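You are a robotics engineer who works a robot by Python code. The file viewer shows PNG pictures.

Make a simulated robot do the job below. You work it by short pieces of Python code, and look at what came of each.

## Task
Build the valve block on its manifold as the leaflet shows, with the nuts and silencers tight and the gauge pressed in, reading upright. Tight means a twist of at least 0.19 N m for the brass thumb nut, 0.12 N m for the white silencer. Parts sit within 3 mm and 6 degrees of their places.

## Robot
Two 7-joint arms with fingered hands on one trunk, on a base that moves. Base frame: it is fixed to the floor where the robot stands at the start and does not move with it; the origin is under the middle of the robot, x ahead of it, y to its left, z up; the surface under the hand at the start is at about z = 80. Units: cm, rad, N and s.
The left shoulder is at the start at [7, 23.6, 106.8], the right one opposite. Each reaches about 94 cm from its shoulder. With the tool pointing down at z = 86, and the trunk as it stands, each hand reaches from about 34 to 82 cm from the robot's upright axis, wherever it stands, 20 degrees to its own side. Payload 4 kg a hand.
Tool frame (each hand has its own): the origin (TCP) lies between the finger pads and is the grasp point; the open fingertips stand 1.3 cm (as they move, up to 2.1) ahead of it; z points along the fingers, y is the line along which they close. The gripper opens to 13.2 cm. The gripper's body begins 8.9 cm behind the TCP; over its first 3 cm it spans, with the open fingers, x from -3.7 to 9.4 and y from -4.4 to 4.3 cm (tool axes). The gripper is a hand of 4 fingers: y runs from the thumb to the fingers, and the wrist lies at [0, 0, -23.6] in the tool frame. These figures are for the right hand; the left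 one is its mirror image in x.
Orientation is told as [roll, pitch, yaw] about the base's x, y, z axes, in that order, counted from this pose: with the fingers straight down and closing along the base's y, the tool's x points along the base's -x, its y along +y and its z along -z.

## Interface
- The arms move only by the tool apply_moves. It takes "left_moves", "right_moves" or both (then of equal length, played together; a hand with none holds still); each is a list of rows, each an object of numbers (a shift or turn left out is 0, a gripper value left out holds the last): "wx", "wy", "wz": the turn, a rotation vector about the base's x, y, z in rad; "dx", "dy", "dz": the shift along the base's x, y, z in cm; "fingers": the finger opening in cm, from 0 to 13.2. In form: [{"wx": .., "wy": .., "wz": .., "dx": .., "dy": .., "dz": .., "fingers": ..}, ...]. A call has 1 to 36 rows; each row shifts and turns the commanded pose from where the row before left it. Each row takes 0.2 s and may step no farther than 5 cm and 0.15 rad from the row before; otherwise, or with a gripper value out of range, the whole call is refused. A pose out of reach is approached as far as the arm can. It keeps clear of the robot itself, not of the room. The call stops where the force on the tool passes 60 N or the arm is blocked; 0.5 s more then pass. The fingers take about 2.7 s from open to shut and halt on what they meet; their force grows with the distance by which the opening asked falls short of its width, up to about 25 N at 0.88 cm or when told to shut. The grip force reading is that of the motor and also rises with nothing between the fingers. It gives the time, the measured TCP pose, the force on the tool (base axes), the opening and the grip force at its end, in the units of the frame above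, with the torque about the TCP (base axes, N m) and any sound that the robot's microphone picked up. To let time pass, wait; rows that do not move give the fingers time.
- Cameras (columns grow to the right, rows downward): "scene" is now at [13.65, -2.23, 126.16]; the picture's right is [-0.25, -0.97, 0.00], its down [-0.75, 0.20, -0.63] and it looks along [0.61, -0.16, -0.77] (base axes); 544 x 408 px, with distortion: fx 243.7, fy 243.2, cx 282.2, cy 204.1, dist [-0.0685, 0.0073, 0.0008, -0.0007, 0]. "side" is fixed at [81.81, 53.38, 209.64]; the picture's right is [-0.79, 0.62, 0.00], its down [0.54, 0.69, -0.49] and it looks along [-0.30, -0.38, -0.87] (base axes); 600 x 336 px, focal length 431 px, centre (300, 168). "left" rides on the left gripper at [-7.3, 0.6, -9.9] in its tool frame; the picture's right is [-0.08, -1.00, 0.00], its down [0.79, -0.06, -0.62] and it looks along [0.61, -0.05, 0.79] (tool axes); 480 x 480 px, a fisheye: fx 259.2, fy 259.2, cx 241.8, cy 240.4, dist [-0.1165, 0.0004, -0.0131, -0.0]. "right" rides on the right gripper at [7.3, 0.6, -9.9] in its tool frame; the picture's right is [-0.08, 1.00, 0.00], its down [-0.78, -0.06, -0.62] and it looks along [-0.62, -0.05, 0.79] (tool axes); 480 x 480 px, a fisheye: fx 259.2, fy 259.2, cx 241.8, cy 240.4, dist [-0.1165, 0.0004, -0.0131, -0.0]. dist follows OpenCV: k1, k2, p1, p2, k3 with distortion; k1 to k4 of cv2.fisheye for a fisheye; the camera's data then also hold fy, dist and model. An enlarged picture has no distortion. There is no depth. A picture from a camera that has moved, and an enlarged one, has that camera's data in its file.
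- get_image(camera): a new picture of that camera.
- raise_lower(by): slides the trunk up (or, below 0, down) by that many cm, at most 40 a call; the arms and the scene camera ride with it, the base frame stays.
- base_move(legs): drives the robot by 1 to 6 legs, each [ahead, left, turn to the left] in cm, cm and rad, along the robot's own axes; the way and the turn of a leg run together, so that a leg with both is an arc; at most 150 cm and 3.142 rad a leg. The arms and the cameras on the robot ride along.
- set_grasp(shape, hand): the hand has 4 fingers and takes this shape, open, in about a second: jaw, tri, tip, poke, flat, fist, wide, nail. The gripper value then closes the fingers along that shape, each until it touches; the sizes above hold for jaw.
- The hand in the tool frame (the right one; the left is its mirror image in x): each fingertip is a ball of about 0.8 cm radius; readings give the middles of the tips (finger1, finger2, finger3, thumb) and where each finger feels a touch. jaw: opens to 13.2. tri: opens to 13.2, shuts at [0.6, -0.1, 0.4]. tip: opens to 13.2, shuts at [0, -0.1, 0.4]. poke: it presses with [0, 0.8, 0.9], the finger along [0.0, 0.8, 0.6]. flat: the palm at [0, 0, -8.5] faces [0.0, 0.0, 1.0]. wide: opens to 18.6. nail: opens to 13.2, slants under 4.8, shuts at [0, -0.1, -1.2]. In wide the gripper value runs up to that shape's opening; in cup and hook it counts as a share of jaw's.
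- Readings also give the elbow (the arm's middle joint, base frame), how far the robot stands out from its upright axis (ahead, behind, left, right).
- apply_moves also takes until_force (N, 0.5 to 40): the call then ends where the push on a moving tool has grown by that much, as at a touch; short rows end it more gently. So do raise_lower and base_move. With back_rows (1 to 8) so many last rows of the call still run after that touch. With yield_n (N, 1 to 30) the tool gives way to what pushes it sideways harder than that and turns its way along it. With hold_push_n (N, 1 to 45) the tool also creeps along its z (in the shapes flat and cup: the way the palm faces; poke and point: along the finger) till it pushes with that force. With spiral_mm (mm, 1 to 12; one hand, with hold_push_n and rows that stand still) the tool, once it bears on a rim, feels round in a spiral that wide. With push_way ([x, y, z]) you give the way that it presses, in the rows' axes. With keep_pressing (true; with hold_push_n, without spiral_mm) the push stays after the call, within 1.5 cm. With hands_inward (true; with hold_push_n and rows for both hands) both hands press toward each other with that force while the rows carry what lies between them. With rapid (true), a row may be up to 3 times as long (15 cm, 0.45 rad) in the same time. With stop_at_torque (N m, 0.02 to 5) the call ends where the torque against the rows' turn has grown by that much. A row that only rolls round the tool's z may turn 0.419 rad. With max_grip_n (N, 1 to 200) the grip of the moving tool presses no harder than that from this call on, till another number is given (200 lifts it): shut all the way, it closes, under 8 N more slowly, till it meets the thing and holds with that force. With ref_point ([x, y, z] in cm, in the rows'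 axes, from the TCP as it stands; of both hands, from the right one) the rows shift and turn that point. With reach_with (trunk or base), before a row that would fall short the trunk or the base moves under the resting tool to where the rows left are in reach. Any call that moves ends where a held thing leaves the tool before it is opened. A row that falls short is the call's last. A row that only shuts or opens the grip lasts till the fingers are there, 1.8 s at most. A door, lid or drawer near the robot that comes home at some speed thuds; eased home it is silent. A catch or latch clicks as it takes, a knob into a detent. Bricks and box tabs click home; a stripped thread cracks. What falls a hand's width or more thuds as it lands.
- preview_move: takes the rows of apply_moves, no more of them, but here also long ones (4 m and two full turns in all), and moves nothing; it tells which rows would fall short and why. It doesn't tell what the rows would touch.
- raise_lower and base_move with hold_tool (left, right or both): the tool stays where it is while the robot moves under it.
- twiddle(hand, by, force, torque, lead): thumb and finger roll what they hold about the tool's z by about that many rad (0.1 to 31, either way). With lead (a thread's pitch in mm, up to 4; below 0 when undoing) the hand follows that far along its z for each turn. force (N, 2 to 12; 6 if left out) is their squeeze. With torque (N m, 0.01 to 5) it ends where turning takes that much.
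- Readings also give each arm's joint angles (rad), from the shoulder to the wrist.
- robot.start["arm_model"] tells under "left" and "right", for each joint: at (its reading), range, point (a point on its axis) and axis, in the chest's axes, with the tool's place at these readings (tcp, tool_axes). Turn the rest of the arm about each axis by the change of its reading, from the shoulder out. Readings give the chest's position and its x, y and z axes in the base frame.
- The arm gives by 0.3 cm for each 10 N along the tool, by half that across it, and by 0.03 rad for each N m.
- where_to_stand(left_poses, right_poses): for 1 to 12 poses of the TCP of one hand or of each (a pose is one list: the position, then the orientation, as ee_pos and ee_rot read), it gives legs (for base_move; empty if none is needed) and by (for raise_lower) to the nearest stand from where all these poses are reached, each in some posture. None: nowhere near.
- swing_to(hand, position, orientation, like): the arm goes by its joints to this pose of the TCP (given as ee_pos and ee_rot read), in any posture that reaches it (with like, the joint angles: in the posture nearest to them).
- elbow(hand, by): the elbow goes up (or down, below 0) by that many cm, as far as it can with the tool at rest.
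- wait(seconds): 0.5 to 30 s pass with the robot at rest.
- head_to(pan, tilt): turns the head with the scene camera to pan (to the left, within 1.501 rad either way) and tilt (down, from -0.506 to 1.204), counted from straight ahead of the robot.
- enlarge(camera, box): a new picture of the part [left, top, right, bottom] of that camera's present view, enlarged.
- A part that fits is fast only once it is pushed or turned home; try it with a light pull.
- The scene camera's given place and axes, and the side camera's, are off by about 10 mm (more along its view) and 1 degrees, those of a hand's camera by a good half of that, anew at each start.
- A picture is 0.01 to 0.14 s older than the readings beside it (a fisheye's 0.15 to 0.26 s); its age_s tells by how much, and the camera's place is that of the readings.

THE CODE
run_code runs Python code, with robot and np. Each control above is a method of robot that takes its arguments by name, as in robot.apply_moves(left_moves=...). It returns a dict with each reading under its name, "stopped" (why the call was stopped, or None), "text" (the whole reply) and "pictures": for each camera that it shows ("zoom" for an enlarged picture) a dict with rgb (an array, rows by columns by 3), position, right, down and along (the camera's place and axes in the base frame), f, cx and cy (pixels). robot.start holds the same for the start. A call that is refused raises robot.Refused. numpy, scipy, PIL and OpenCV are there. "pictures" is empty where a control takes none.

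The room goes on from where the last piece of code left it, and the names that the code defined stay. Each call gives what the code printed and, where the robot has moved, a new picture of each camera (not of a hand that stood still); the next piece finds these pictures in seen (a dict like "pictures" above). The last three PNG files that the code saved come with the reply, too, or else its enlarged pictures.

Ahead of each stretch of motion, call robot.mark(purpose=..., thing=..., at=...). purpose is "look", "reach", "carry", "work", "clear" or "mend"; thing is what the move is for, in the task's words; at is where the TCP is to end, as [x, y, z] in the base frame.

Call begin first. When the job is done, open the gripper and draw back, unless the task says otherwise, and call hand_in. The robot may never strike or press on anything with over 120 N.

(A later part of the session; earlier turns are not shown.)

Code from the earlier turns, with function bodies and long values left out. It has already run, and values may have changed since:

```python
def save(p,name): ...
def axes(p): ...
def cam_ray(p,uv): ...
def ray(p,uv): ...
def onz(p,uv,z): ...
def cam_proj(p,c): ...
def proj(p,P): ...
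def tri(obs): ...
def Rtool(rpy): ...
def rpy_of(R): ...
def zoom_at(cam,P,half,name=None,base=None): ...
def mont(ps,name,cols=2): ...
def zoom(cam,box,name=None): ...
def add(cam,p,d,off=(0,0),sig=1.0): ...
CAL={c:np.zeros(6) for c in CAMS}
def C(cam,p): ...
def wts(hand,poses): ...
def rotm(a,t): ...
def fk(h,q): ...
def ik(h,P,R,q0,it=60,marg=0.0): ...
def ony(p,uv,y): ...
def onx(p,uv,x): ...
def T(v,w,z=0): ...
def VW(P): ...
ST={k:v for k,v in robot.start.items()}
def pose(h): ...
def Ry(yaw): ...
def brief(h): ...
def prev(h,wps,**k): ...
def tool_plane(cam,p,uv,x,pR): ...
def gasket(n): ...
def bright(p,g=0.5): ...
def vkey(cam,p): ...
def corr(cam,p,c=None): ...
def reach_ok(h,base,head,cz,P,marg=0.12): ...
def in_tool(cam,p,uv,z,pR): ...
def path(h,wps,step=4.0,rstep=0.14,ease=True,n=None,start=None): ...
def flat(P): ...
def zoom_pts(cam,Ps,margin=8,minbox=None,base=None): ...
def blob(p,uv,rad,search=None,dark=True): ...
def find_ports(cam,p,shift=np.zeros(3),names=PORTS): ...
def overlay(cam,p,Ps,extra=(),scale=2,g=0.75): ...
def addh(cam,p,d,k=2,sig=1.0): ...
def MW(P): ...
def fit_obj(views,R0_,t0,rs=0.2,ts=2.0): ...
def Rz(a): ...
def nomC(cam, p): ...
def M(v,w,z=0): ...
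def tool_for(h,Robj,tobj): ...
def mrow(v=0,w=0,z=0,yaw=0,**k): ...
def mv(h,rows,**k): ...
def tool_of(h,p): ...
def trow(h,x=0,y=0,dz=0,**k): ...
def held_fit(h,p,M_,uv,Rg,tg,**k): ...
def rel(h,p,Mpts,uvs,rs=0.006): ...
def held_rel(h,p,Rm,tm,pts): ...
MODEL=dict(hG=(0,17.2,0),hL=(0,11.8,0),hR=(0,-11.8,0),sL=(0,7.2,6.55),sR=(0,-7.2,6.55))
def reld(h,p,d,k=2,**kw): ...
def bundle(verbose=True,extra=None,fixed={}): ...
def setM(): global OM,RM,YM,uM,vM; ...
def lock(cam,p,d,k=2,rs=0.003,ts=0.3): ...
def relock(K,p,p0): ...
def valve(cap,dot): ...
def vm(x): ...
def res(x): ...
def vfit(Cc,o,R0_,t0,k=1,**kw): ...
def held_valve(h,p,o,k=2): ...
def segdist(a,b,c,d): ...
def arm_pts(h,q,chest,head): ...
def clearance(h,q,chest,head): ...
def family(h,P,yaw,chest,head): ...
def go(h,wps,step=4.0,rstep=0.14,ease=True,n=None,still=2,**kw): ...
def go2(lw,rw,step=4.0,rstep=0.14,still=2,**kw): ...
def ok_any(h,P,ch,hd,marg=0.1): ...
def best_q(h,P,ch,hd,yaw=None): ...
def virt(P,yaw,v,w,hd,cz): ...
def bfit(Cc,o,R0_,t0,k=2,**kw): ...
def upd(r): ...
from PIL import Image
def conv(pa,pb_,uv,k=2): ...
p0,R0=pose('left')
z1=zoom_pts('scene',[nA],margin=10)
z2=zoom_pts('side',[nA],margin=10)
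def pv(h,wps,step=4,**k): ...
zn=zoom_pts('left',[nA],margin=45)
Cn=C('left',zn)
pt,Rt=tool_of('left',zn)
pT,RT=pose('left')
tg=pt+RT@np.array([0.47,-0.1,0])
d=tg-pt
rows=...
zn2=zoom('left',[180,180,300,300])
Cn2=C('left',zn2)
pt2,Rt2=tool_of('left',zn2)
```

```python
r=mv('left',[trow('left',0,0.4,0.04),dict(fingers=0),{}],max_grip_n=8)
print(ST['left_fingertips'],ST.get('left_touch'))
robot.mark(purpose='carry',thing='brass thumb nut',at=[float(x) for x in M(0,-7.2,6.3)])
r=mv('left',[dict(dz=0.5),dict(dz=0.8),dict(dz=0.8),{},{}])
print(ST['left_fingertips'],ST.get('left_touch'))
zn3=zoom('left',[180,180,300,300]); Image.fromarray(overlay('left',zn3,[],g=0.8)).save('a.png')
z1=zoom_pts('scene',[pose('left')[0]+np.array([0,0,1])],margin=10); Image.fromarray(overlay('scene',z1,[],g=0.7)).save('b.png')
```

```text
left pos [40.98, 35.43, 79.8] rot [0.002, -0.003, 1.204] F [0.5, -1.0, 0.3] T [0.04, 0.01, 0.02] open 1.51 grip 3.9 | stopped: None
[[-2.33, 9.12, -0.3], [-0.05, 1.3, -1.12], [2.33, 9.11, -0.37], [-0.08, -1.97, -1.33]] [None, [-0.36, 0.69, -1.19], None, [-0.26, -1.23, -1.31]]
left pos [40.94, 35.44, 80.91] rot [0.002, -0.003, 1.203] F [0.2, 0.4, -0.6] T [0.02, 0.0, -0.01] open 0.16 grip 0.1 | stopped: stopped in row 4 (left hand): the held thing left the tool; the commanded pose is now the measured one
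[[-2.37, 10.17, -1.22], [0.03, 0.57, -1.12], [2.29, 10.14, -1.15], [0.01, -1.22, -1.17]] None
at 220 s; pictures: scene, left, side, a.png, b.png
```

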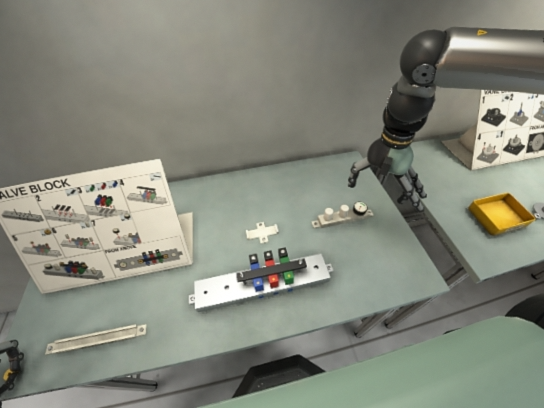

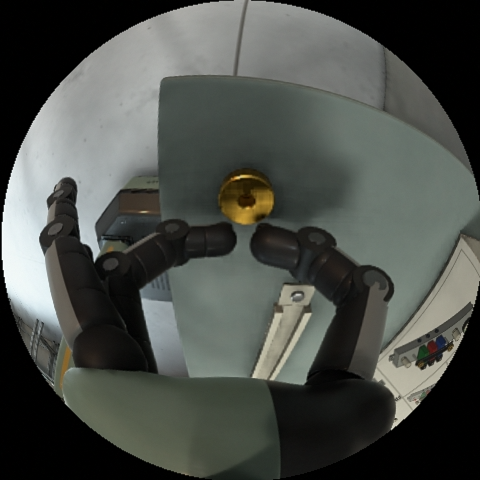

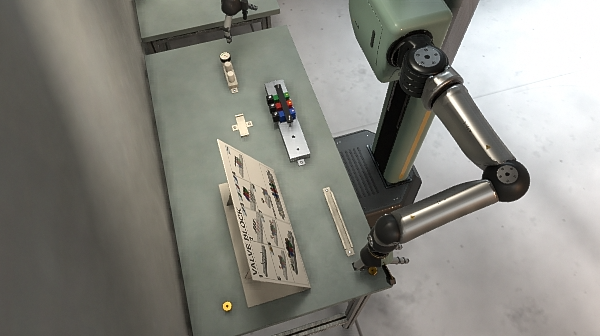

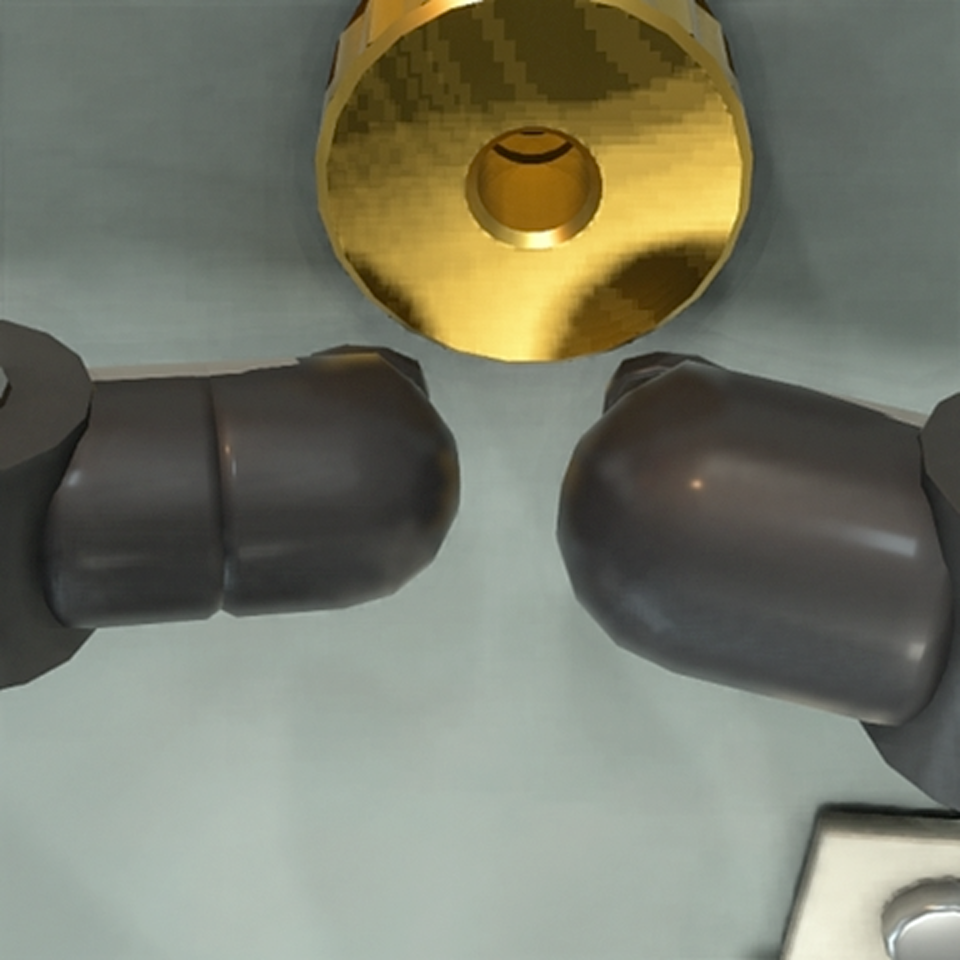

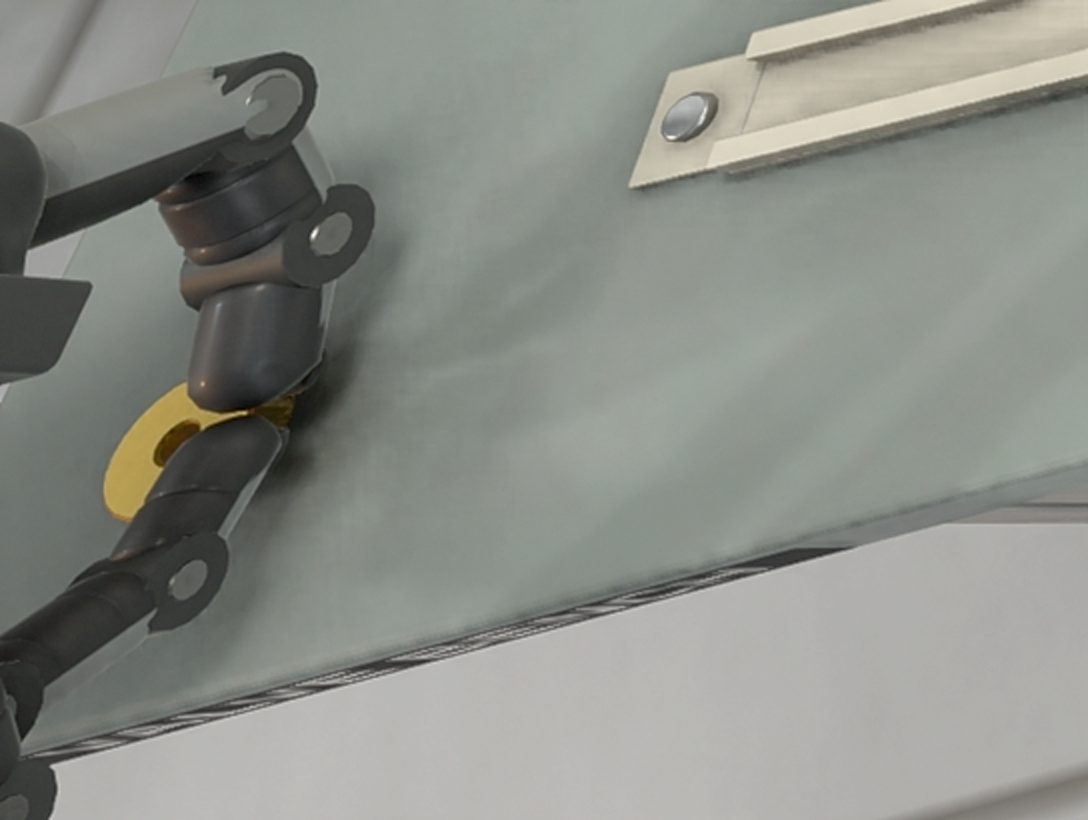

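```python
print(ST['left_joint angles'],ST['chest position'],ST['left_elbow'])
Cn3=C('left',zn3); pt3,Rt3=tool_of('left',zn3); print(pt3)
for z in (80.9,81.0,81.1,81.2,81.3,81.4):
    c=onz(Cn3,np.array([535,187])/2,z); a=onz(Cn3,np.array([316,172])/2,z-0.05); b=onz(Cn3,np.array([752,168])/2,z-0.05)
    print(z,c,'in tool',Rt3.T@(c-pt3),'dia',np.linalg.norm(a-b).round(3))
for t in ST['left_fingertips'][1::2]: print(proj(Cn3,pt3+Rt3@np.array(t))*2)
print(CAL)
```

```text
[1.51, 1.777, -1.88, 1.876, -1.215, -0.098, -1.491] [-6.8, -7.85, 123.24] [16.19, 45.42, 122.48]
[40.834 35.568 80.923]
80.9 [41.649 36.914 80.9  ] in tool [-1.549 -0.277  0.021] dia 2.655
81.0 [41.662 36.967 81.   ] in tool [-1.603 -0.27  -0.079] dia 2.63
81.1 [41.675 37.021 81.1  ] in tool [-1.658 -0.263 -0.179] dia 2.605
81.2 [41.688 37.075 81.2  ] in tool [-1.713 -0.255 -0.279] dia 2.58
81.3 [41.702 37.128 81.3  ] in tool [-1.768 -0.248 -0.379] dia 2.555
81.4 [41.715 37.182 81.4  ] in tool [-1.823 -0.241 -0.479] dia 2.53
[373.888 495.817]
[665.837 518.539]
{'scene': array([-0.127, -0.122, -0.692, -0.003, -0.026, -0.008]), 'side': array([-0.26 , -0.631,  1.084,  0.005,  0.002,  0.007]), 'left': array([ 0.106,  0.383, -0.586,  0.01 ,  0.007, -0.008]), 'right': array([ 0.265, -0.637,  0.57 ,  0.004, -0.006, -0.001])}
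at 220 s; pictures: none, as the robot has not moved
```

```python
def nut_in_tool(h,p,c,a,b,dia=2.6):
    Cc=C(h,p); pt,Rt=tool_of(h,p); o,dc=ray(Cc,np.array(c)/2); _,da=ray(Cc,np.array(a)/2); _,db=ray(Cc,np.array(b)/2)
    ang=np.arccos(da@db/np.linalg.norm(da)/np.linalg.norm(db)); dist=dia/2/np.sin(ang/2)
    return Rt.T@(o+dc/np.linalg.norm(dc)*(dist-0.04)-pt)
print(nut_in_tool('left',zn3,(535,187),(316,172),(752,168)),nut_in_tool('left',zn2,(382,522),(164,500),(600,505)),nut_in_tool('left',zn,(501,525),(259,510),(744,512)))
robot.mark(purpose='mend',thing='brass thumb nut',at=[41.67,37.0,79.85])
r=mv('left',[dict(fingers=3.8),trow('left',-0.8,-0.1,-0.1),trow('left',-0.85,-0.1,-0.35),trow('left',0,0,-0.35),trow('left',0,0,-0.15),{},{},{}])
print(ST['left_fingertips'],ST.get('left_touch'))
zn2=zoom('left',[180,180,300,300]); pt2,Rt2=tool_of('left',zn2)
Image.fromarray(overlay('left',zn2,[pt2+Rt2@np.array(t) for t in ST['left_fingertips'][1::2]]+[pt2+Rt2@np.array([0,0,-1.25])],g=0.8)).save('a.png')
```

```text
[-1.653 -0.263 -0.17 ] [ 0.014  0.509 -1.389] [ 0.507 -0.105  1.261]
left pos [39.89, 36.68, 80.18] rot [0.002, -0.003, 1.204] F [-0.4, -1.2, -0.1] T [-0.03, -0.03, -0.02] open 3.77 grip 0.1 | stopped: None
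[[-2.29, 10.3, -1.25], [0.03, 2.71, -1.02], [2.28, 10.16, -1.18], [0.05, -2.91, -1.24]] None
at 223 s; pictures: scene, left, side, a.png
```

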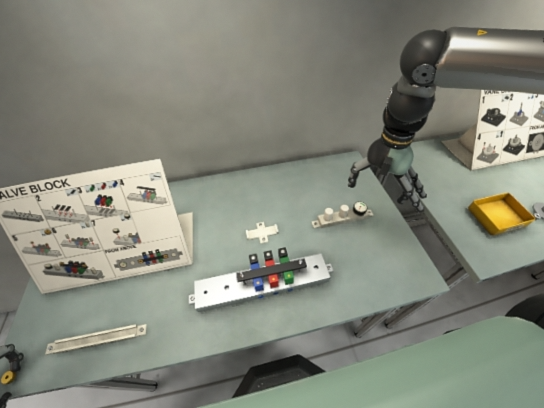

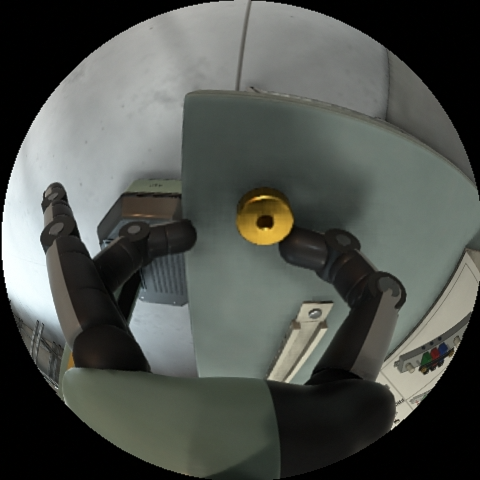

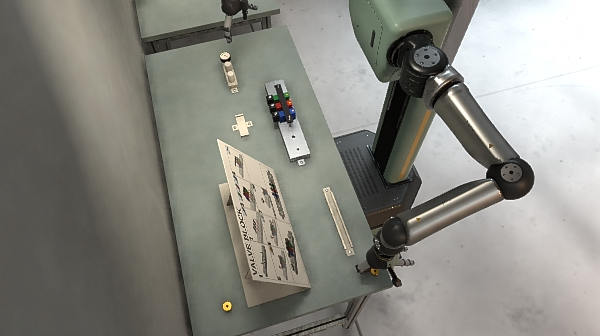

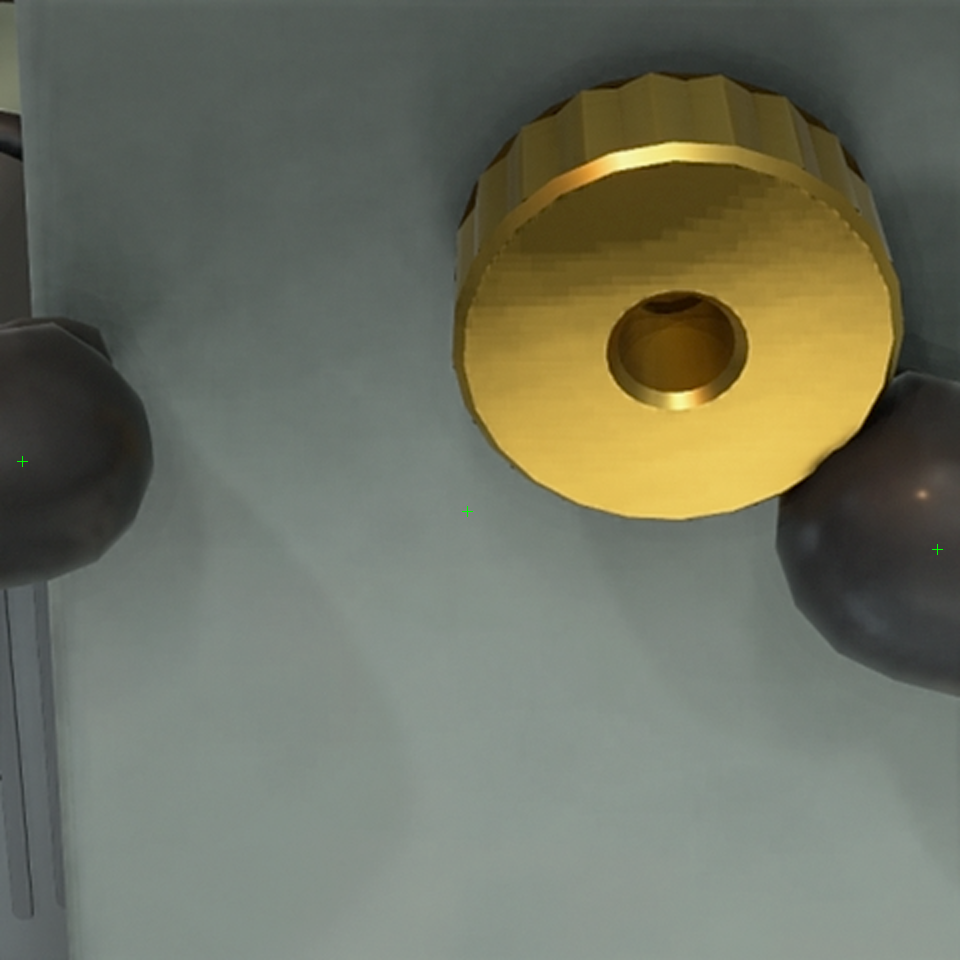

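```python
print(R0)
import types
used=set()
for n_,f_ in list(globals().items()):
    if isinstance(f_,types.FunctionType) and f_.__globals__ is globals():
        def names(co):
            s_=set(co.co_names)
            for c_ in co.co_consts:
                if isinstance(c_,types.CodeType): s_|=names(c_)
            return s_
        used|={x for x in names(f_.__code__) if x in globals() and not callable(globals()[x]) and not isinstance(globals()[x],types.ModuleType)}
print(sorted(used))
R0=np.diag([-1.,1,-1])
print(pose('left')[1]); print(tool_of('left',zn2)[1])
print(nut_in_tool('left',zn2,(678,350),(453,345),(903,325)))
```

```text
[[-0.377 -0.923  0.081]
 [-0.926  0.376 -0.035]
 [ 0.002 -0.088 -0.996]]
['ARM', 'BM', 'CAL', 'CAMS', 'HELD', 'HELD_GUESS', 'LT0', 'LT1', 'MODEL', 'MOUNT', 'OBS', 'OM', 'PORTS', 'PTS', 'R0', 'RM', 'ST', 'VIEW', 'VM', 'YM', 'robot', 'uM', 'uT', 'vM', 'vT', 'views', 'x']
[[-0.359 -0.933 -0.001]
 [-0.933  0.359  0.004]
 [-0.003  0.002 -1.   ]]
[[-0.359 -0.933 -0.001]
 [-0.933  0.359 -0.   ]
 [ 0.     0.001 -1.   ]]
[-1.139 -1.136 -1.043]
at 223 s; pictures: none, as the robot has not moved
```

```python
r=mv('left',[trow('left',-0.35,-0.6,0),trow('left',-0.8,-0.46,-0.15),trow('left',0,0,-0.15),{},{},{}])
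print(ST['left_fingertips'],ST.get('left_touch'))
zn2=zoom('left',[180,180,300,300]); pt2,Rt2=tool_of('left',zn2)
Image.fromarray(overlay('left',zn2,[pt2+Rt2@np.array(t) for t in ST['left_fingertips'][1::2]]+[pt2+Rt2@np.array([0,-0.08,-1.35])],g=0.8)).save('a.png')
```

```text
left pos [41.16, 37.36, 79.73] rot [0.002, -0.003, 1.204] F [-0.5, 0.6, -0.2] T [-0.01, 0.02, 0.01] open 3.77 grip 0.0 | stopped: None
[[-2.29, 10.3, -1.25], [0.03, 2.71, -1.02], [2.28, 10.16, -1.18], [0.05, -2.91, -1.24]] None
at 224 s; pictures: scene, left, side, a.png
```

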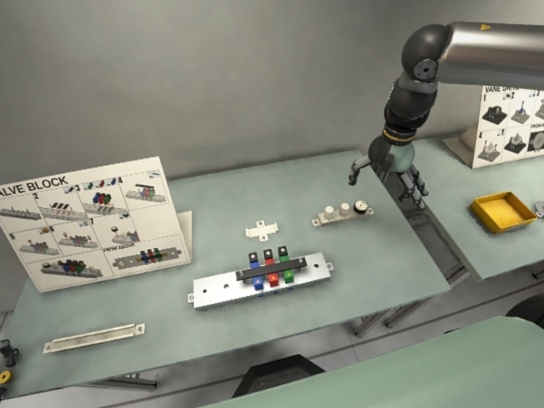

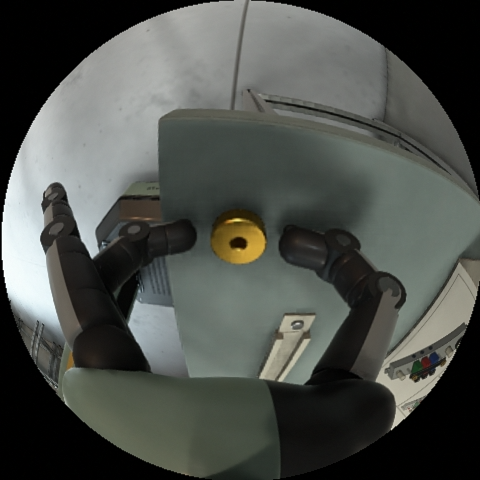

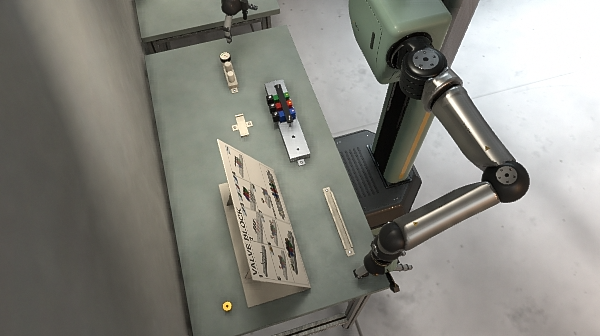

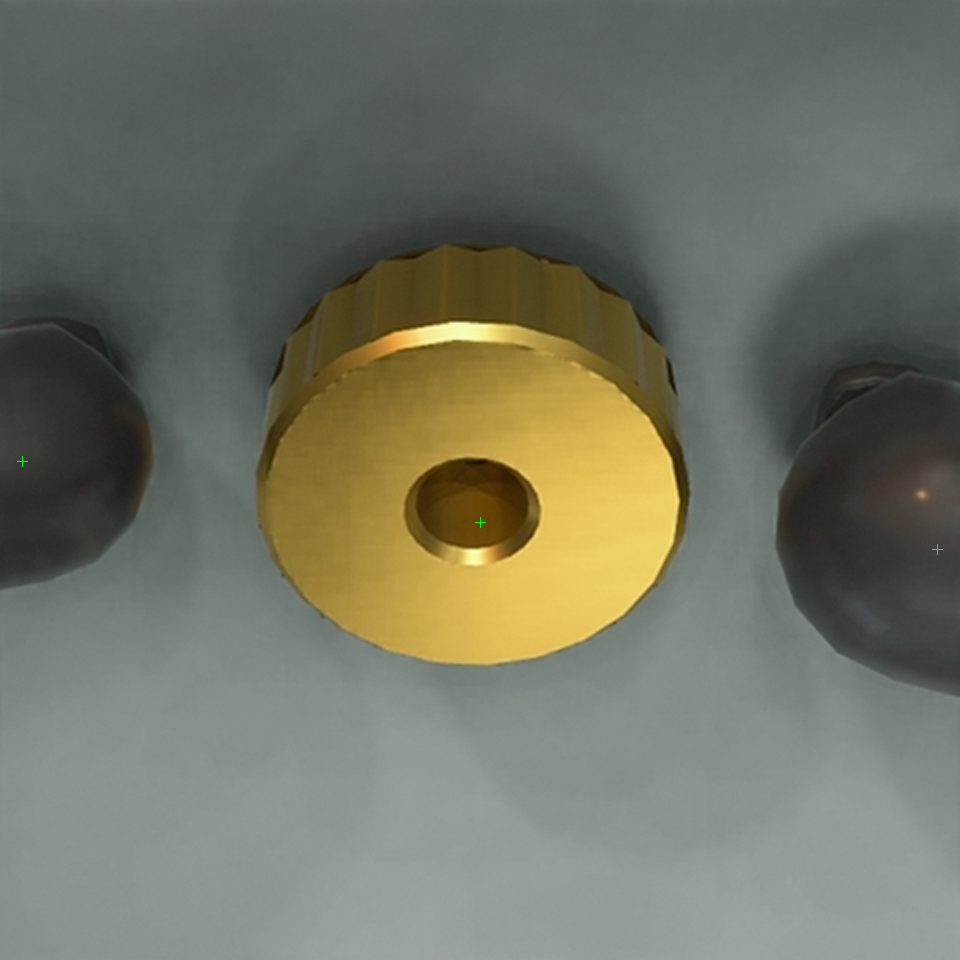

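```python
print(nut_in_tool('left',zn2,(473,511),(256,492),(690,497)))
r=mv('left',[trow('left',-0.05,0.02,-0.05),{},dict(fingers=0),{},{}],hold_push_n=3,max_grip_n=6)
print(ST['left_fingertips'],ST.get('left_touch'))
zn2=zoom('left',[180,180,300,300]); pt2,Rt2=tool_of('left',zn2)
Image.fromarray(overlay('left',zn2,[pt2+Rt2@np.array(t) for t in ST['left_fingertips'][1::2]]+[pt2+Rt2@np.array([0,-0.08,-1.35])],g=0.8)).save('a.png')
```

```text
[-0.064 -0.03  -1.321]
left pos [41.1, 37.51, 79.64] rot [0.001, -0.003, 1.204] F [-0.6, 0.2, 2.7] T [-0.02, 0.0, -0.02] open 2.24 grip 5.6 | stopped: None
[[-2.26, 9.68, -0.71], [0.07, 1.71, -1.12], [2.3, 9.62, -0.79], [0.0, -2.2, -1.34]] [None, [-0.06, 1.3, -1.04], None, [0.12, -1.7, -1.0]]
at 226 s; pictures: scene, left, side, a.png
```

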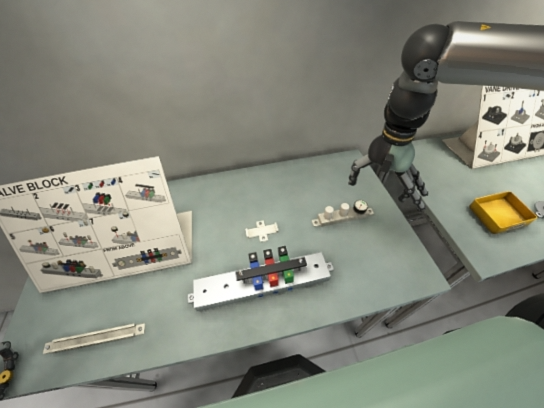

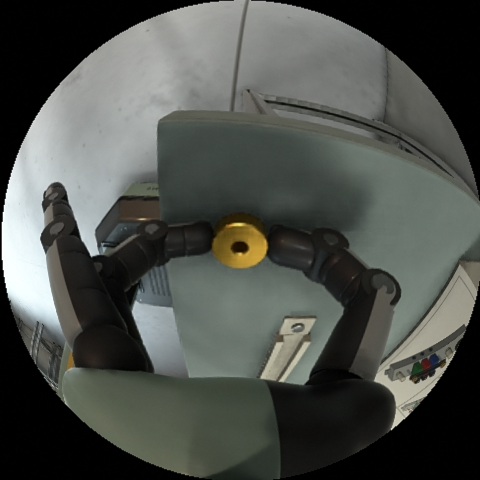

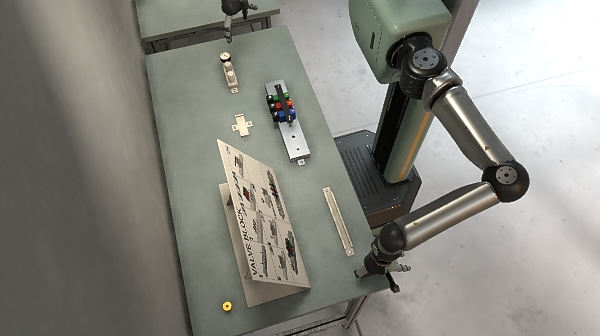

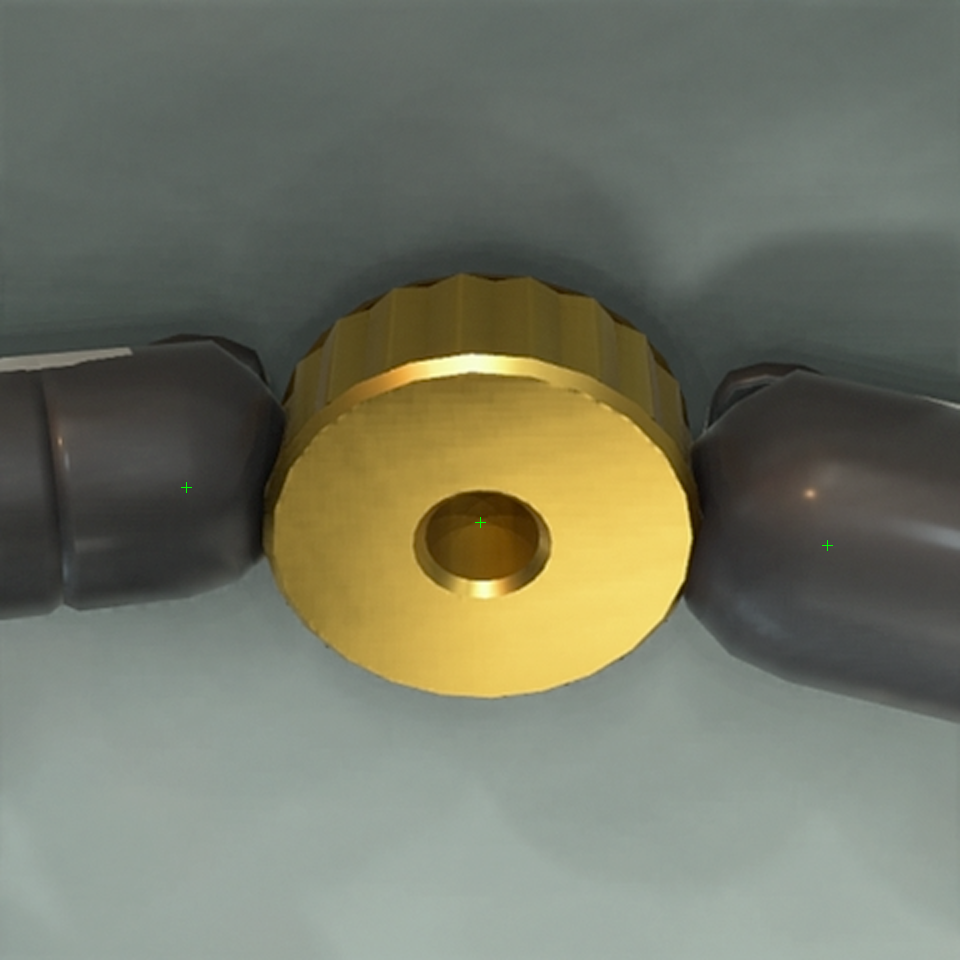

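```python
print(nut_in_tool('left',zn2,(482,544),(263,525),(700,528)))
robot.mark(purpose='carry',thing='brass thumb nut',at=[float(x) for x in M(0,-7.2,6.3)])
r=mv('left',[dict(dz=0.5),dict(dz=0.8),dict(dz=0.8),{},{}])
print(ST['left_fingertips'],ST.get('left_touch'))
zn3=zoom('left',[180,180,300,300]); Image.fromarray(overlay('left',zn3,[],g=0.8)).save('a.png')
z1=zoom_pts('scene',[pose('left')[0]+np.array([0,0,1])],margin=10); Image.fromarray(overlay('scene',z1,[],g=0.7)).save('b.png')
```

```text
[ 0.036 -0.094 -1.505]
left pos [41.24, 37.46, 81.6] rot [0.002, -0.003, 1.204] F [0.3, -1.1, -0.7] T [-0.02, 0.02, 0.02] open 2.1 grip 6.0 | stopped: None
[[-2.33, 8.7, 0.03], [-0.03, 1.66, -1.12], [2.29, 7.96, 0.33], [0.0, -2.09, -1.2]] [None, [-0.13, 1.06, -1.12], None, [0.12, -1.27, -1.32]]
at 227 s; pictures: scene, left, side, a.png, b.png
```

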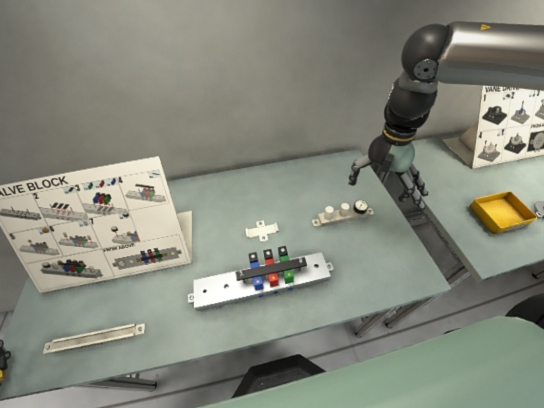

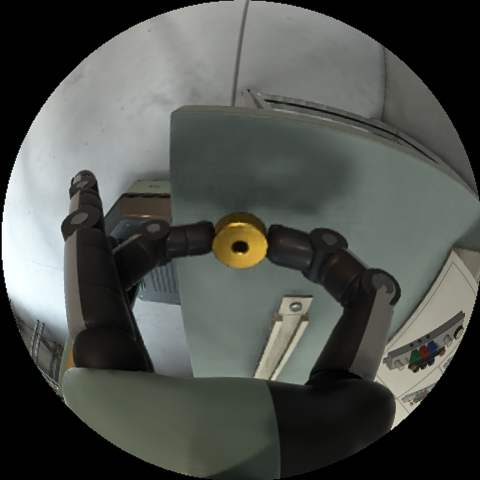

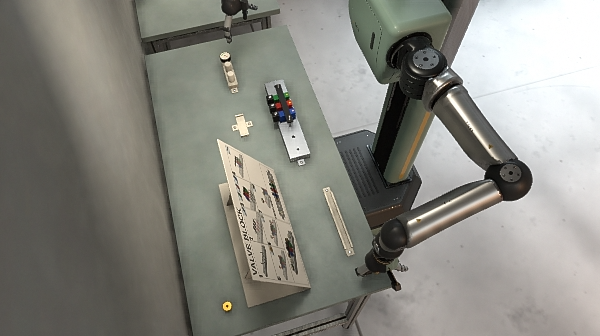

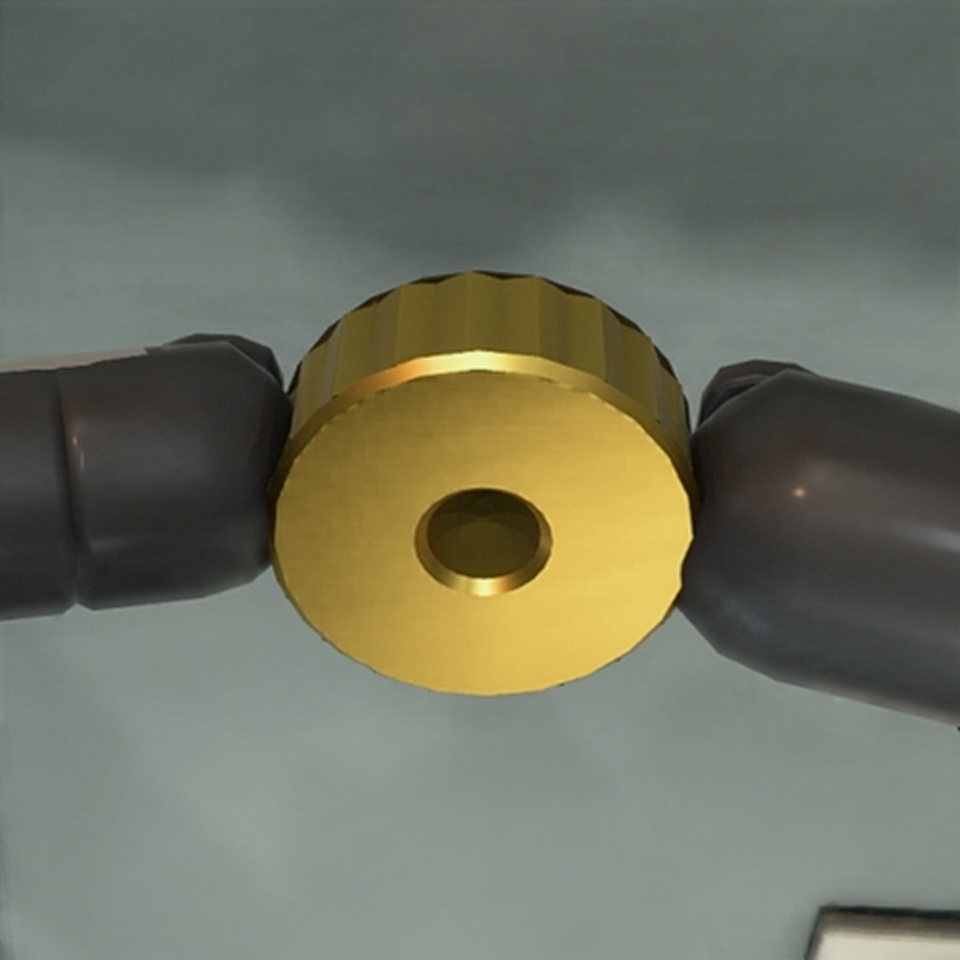

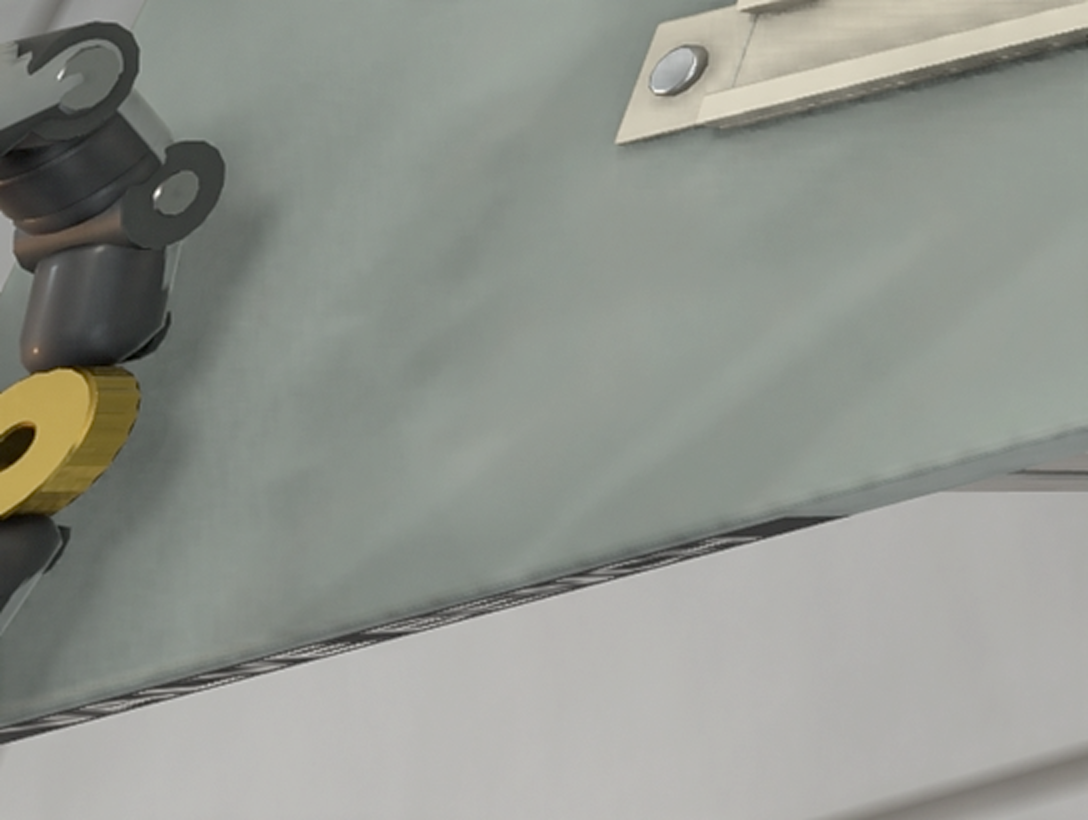

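```python
Rn=pose('left')[1]
off=Rn@np.array([0.03,-0.1,0])
wps=[(T(27.5,46,84.5),None,None),(T(33,34,87),None,None),(T(37,14,88.5),None,None),(T(36,-2,91.6),None,None),(M(0,-5.5,8.7),None,None),(M(0,-7.2,7.3)-off,None,None)]
t_=pv('left',wps,step=3.2); print(t_)
if 'every row' in t_:
    r=go('left',wps,step=3.2)
    print(ST['left_fingertips'],ST.get('left_touch'),MW(pose('left')[0]))
    za=zoom('left',[160,100,340,280]); Image.fromarray(overlay('left',za,[M(*MODEL['sR']),M(0,-7.2,4.6)],g=0.7)).save('a.png')
    zs=zoom_pts('scene',[M(0,4,8),M(0,-10,8),M(0,-14,0),M(0,8,0)])
    Image.fromarray(overlay('scene',zs,[M(*MODEL['sR'])],g=0.6)).save('c.png')
```

```text
every row is in reach
left pos [24.55, -32.56, 90.08] rot [0.002, -0.005, 1.204] F [0.5, 0.5, 0.1] T [0.02, 0.0, 0.01] open 2.0 grip 6.2 | stopped: None
[[-2.33, 8.7, 0.03], [-0.03, 1.66, -1.12], [2.3, 7.82, 0.31], [0.0, -2.09, -1.2]] [None, [-0.12, 1.13, -1.18], None, [0.19, -1.38, -1.35]] [ 0.067 -7.272  7.183]
at 234 s; pictures: scene, left, side, a.png, c.png
```

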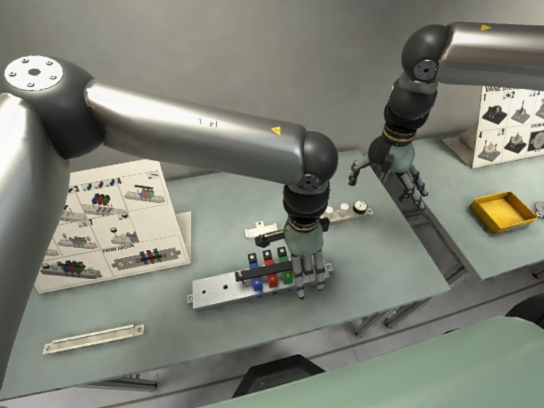

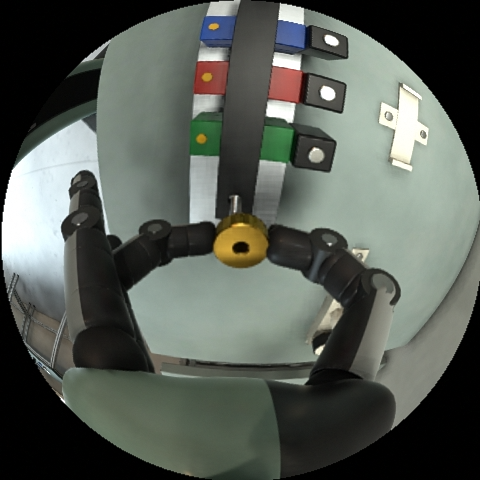

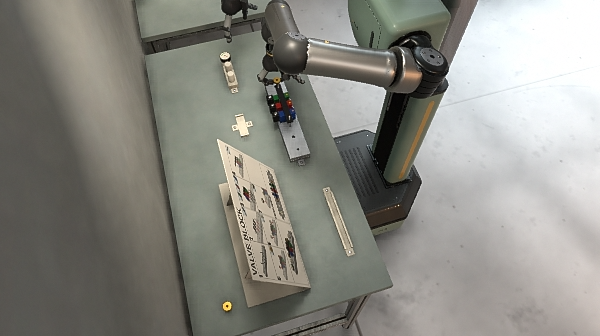

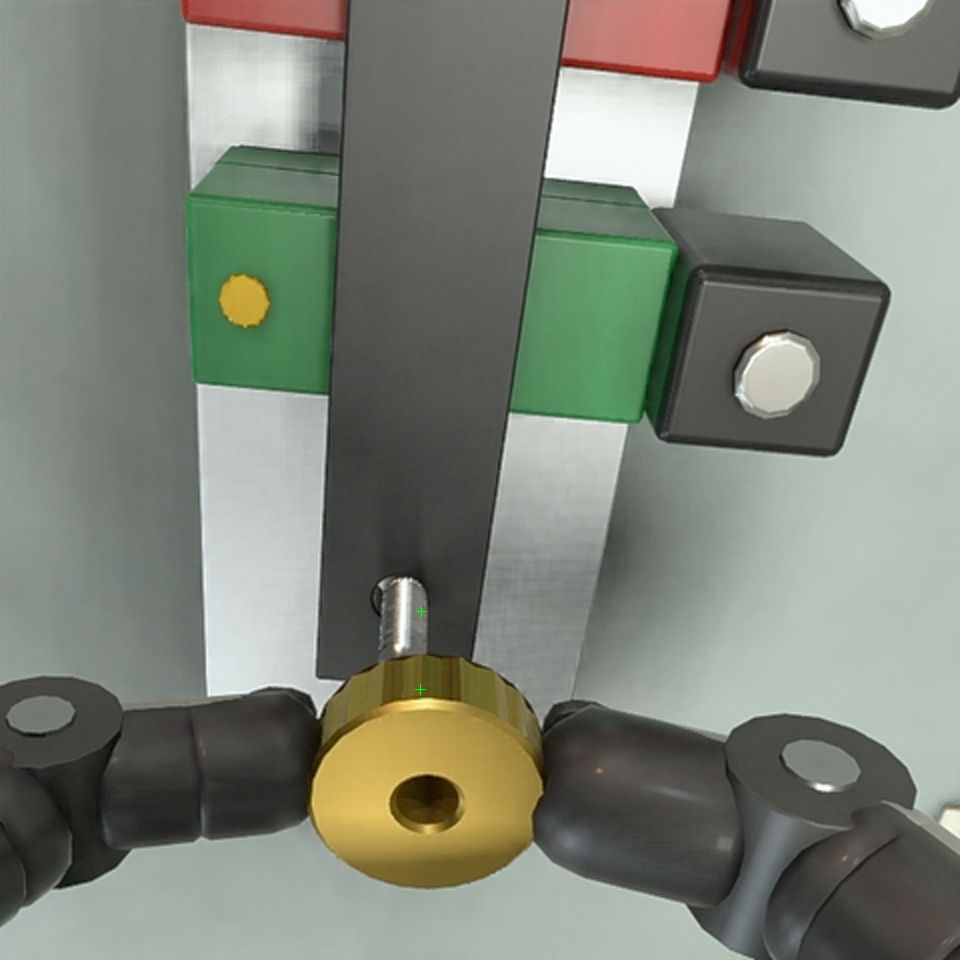

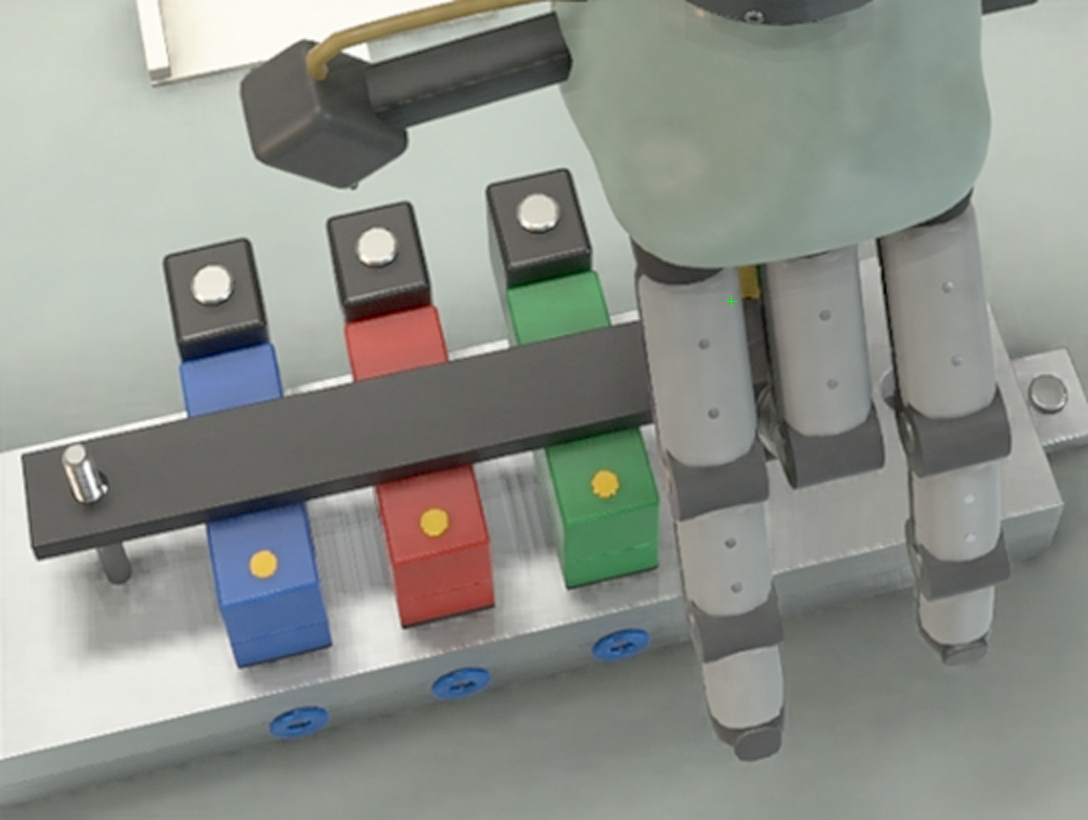

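```python
zb=zoom('left',[190,10,360,180]); Image.fromarray(overlay('left',zb,[],g=0.7)).save('a.png')
zd=zoom('left',[190,180,290,280]); Image.fromarray(overlay('left',zd,[],g=0.7)).save('b.png')
z2=zoom_pts('side',[M(0,-7.2,7),M(0,7.2,6)],margin=4); Image.fromarray(overlay('side',z2,[M(*MODEL['sL'])],g=0.7)).save('c.png')
```

```text
at 234 s; pictures: a.png, b.png, c.png
```

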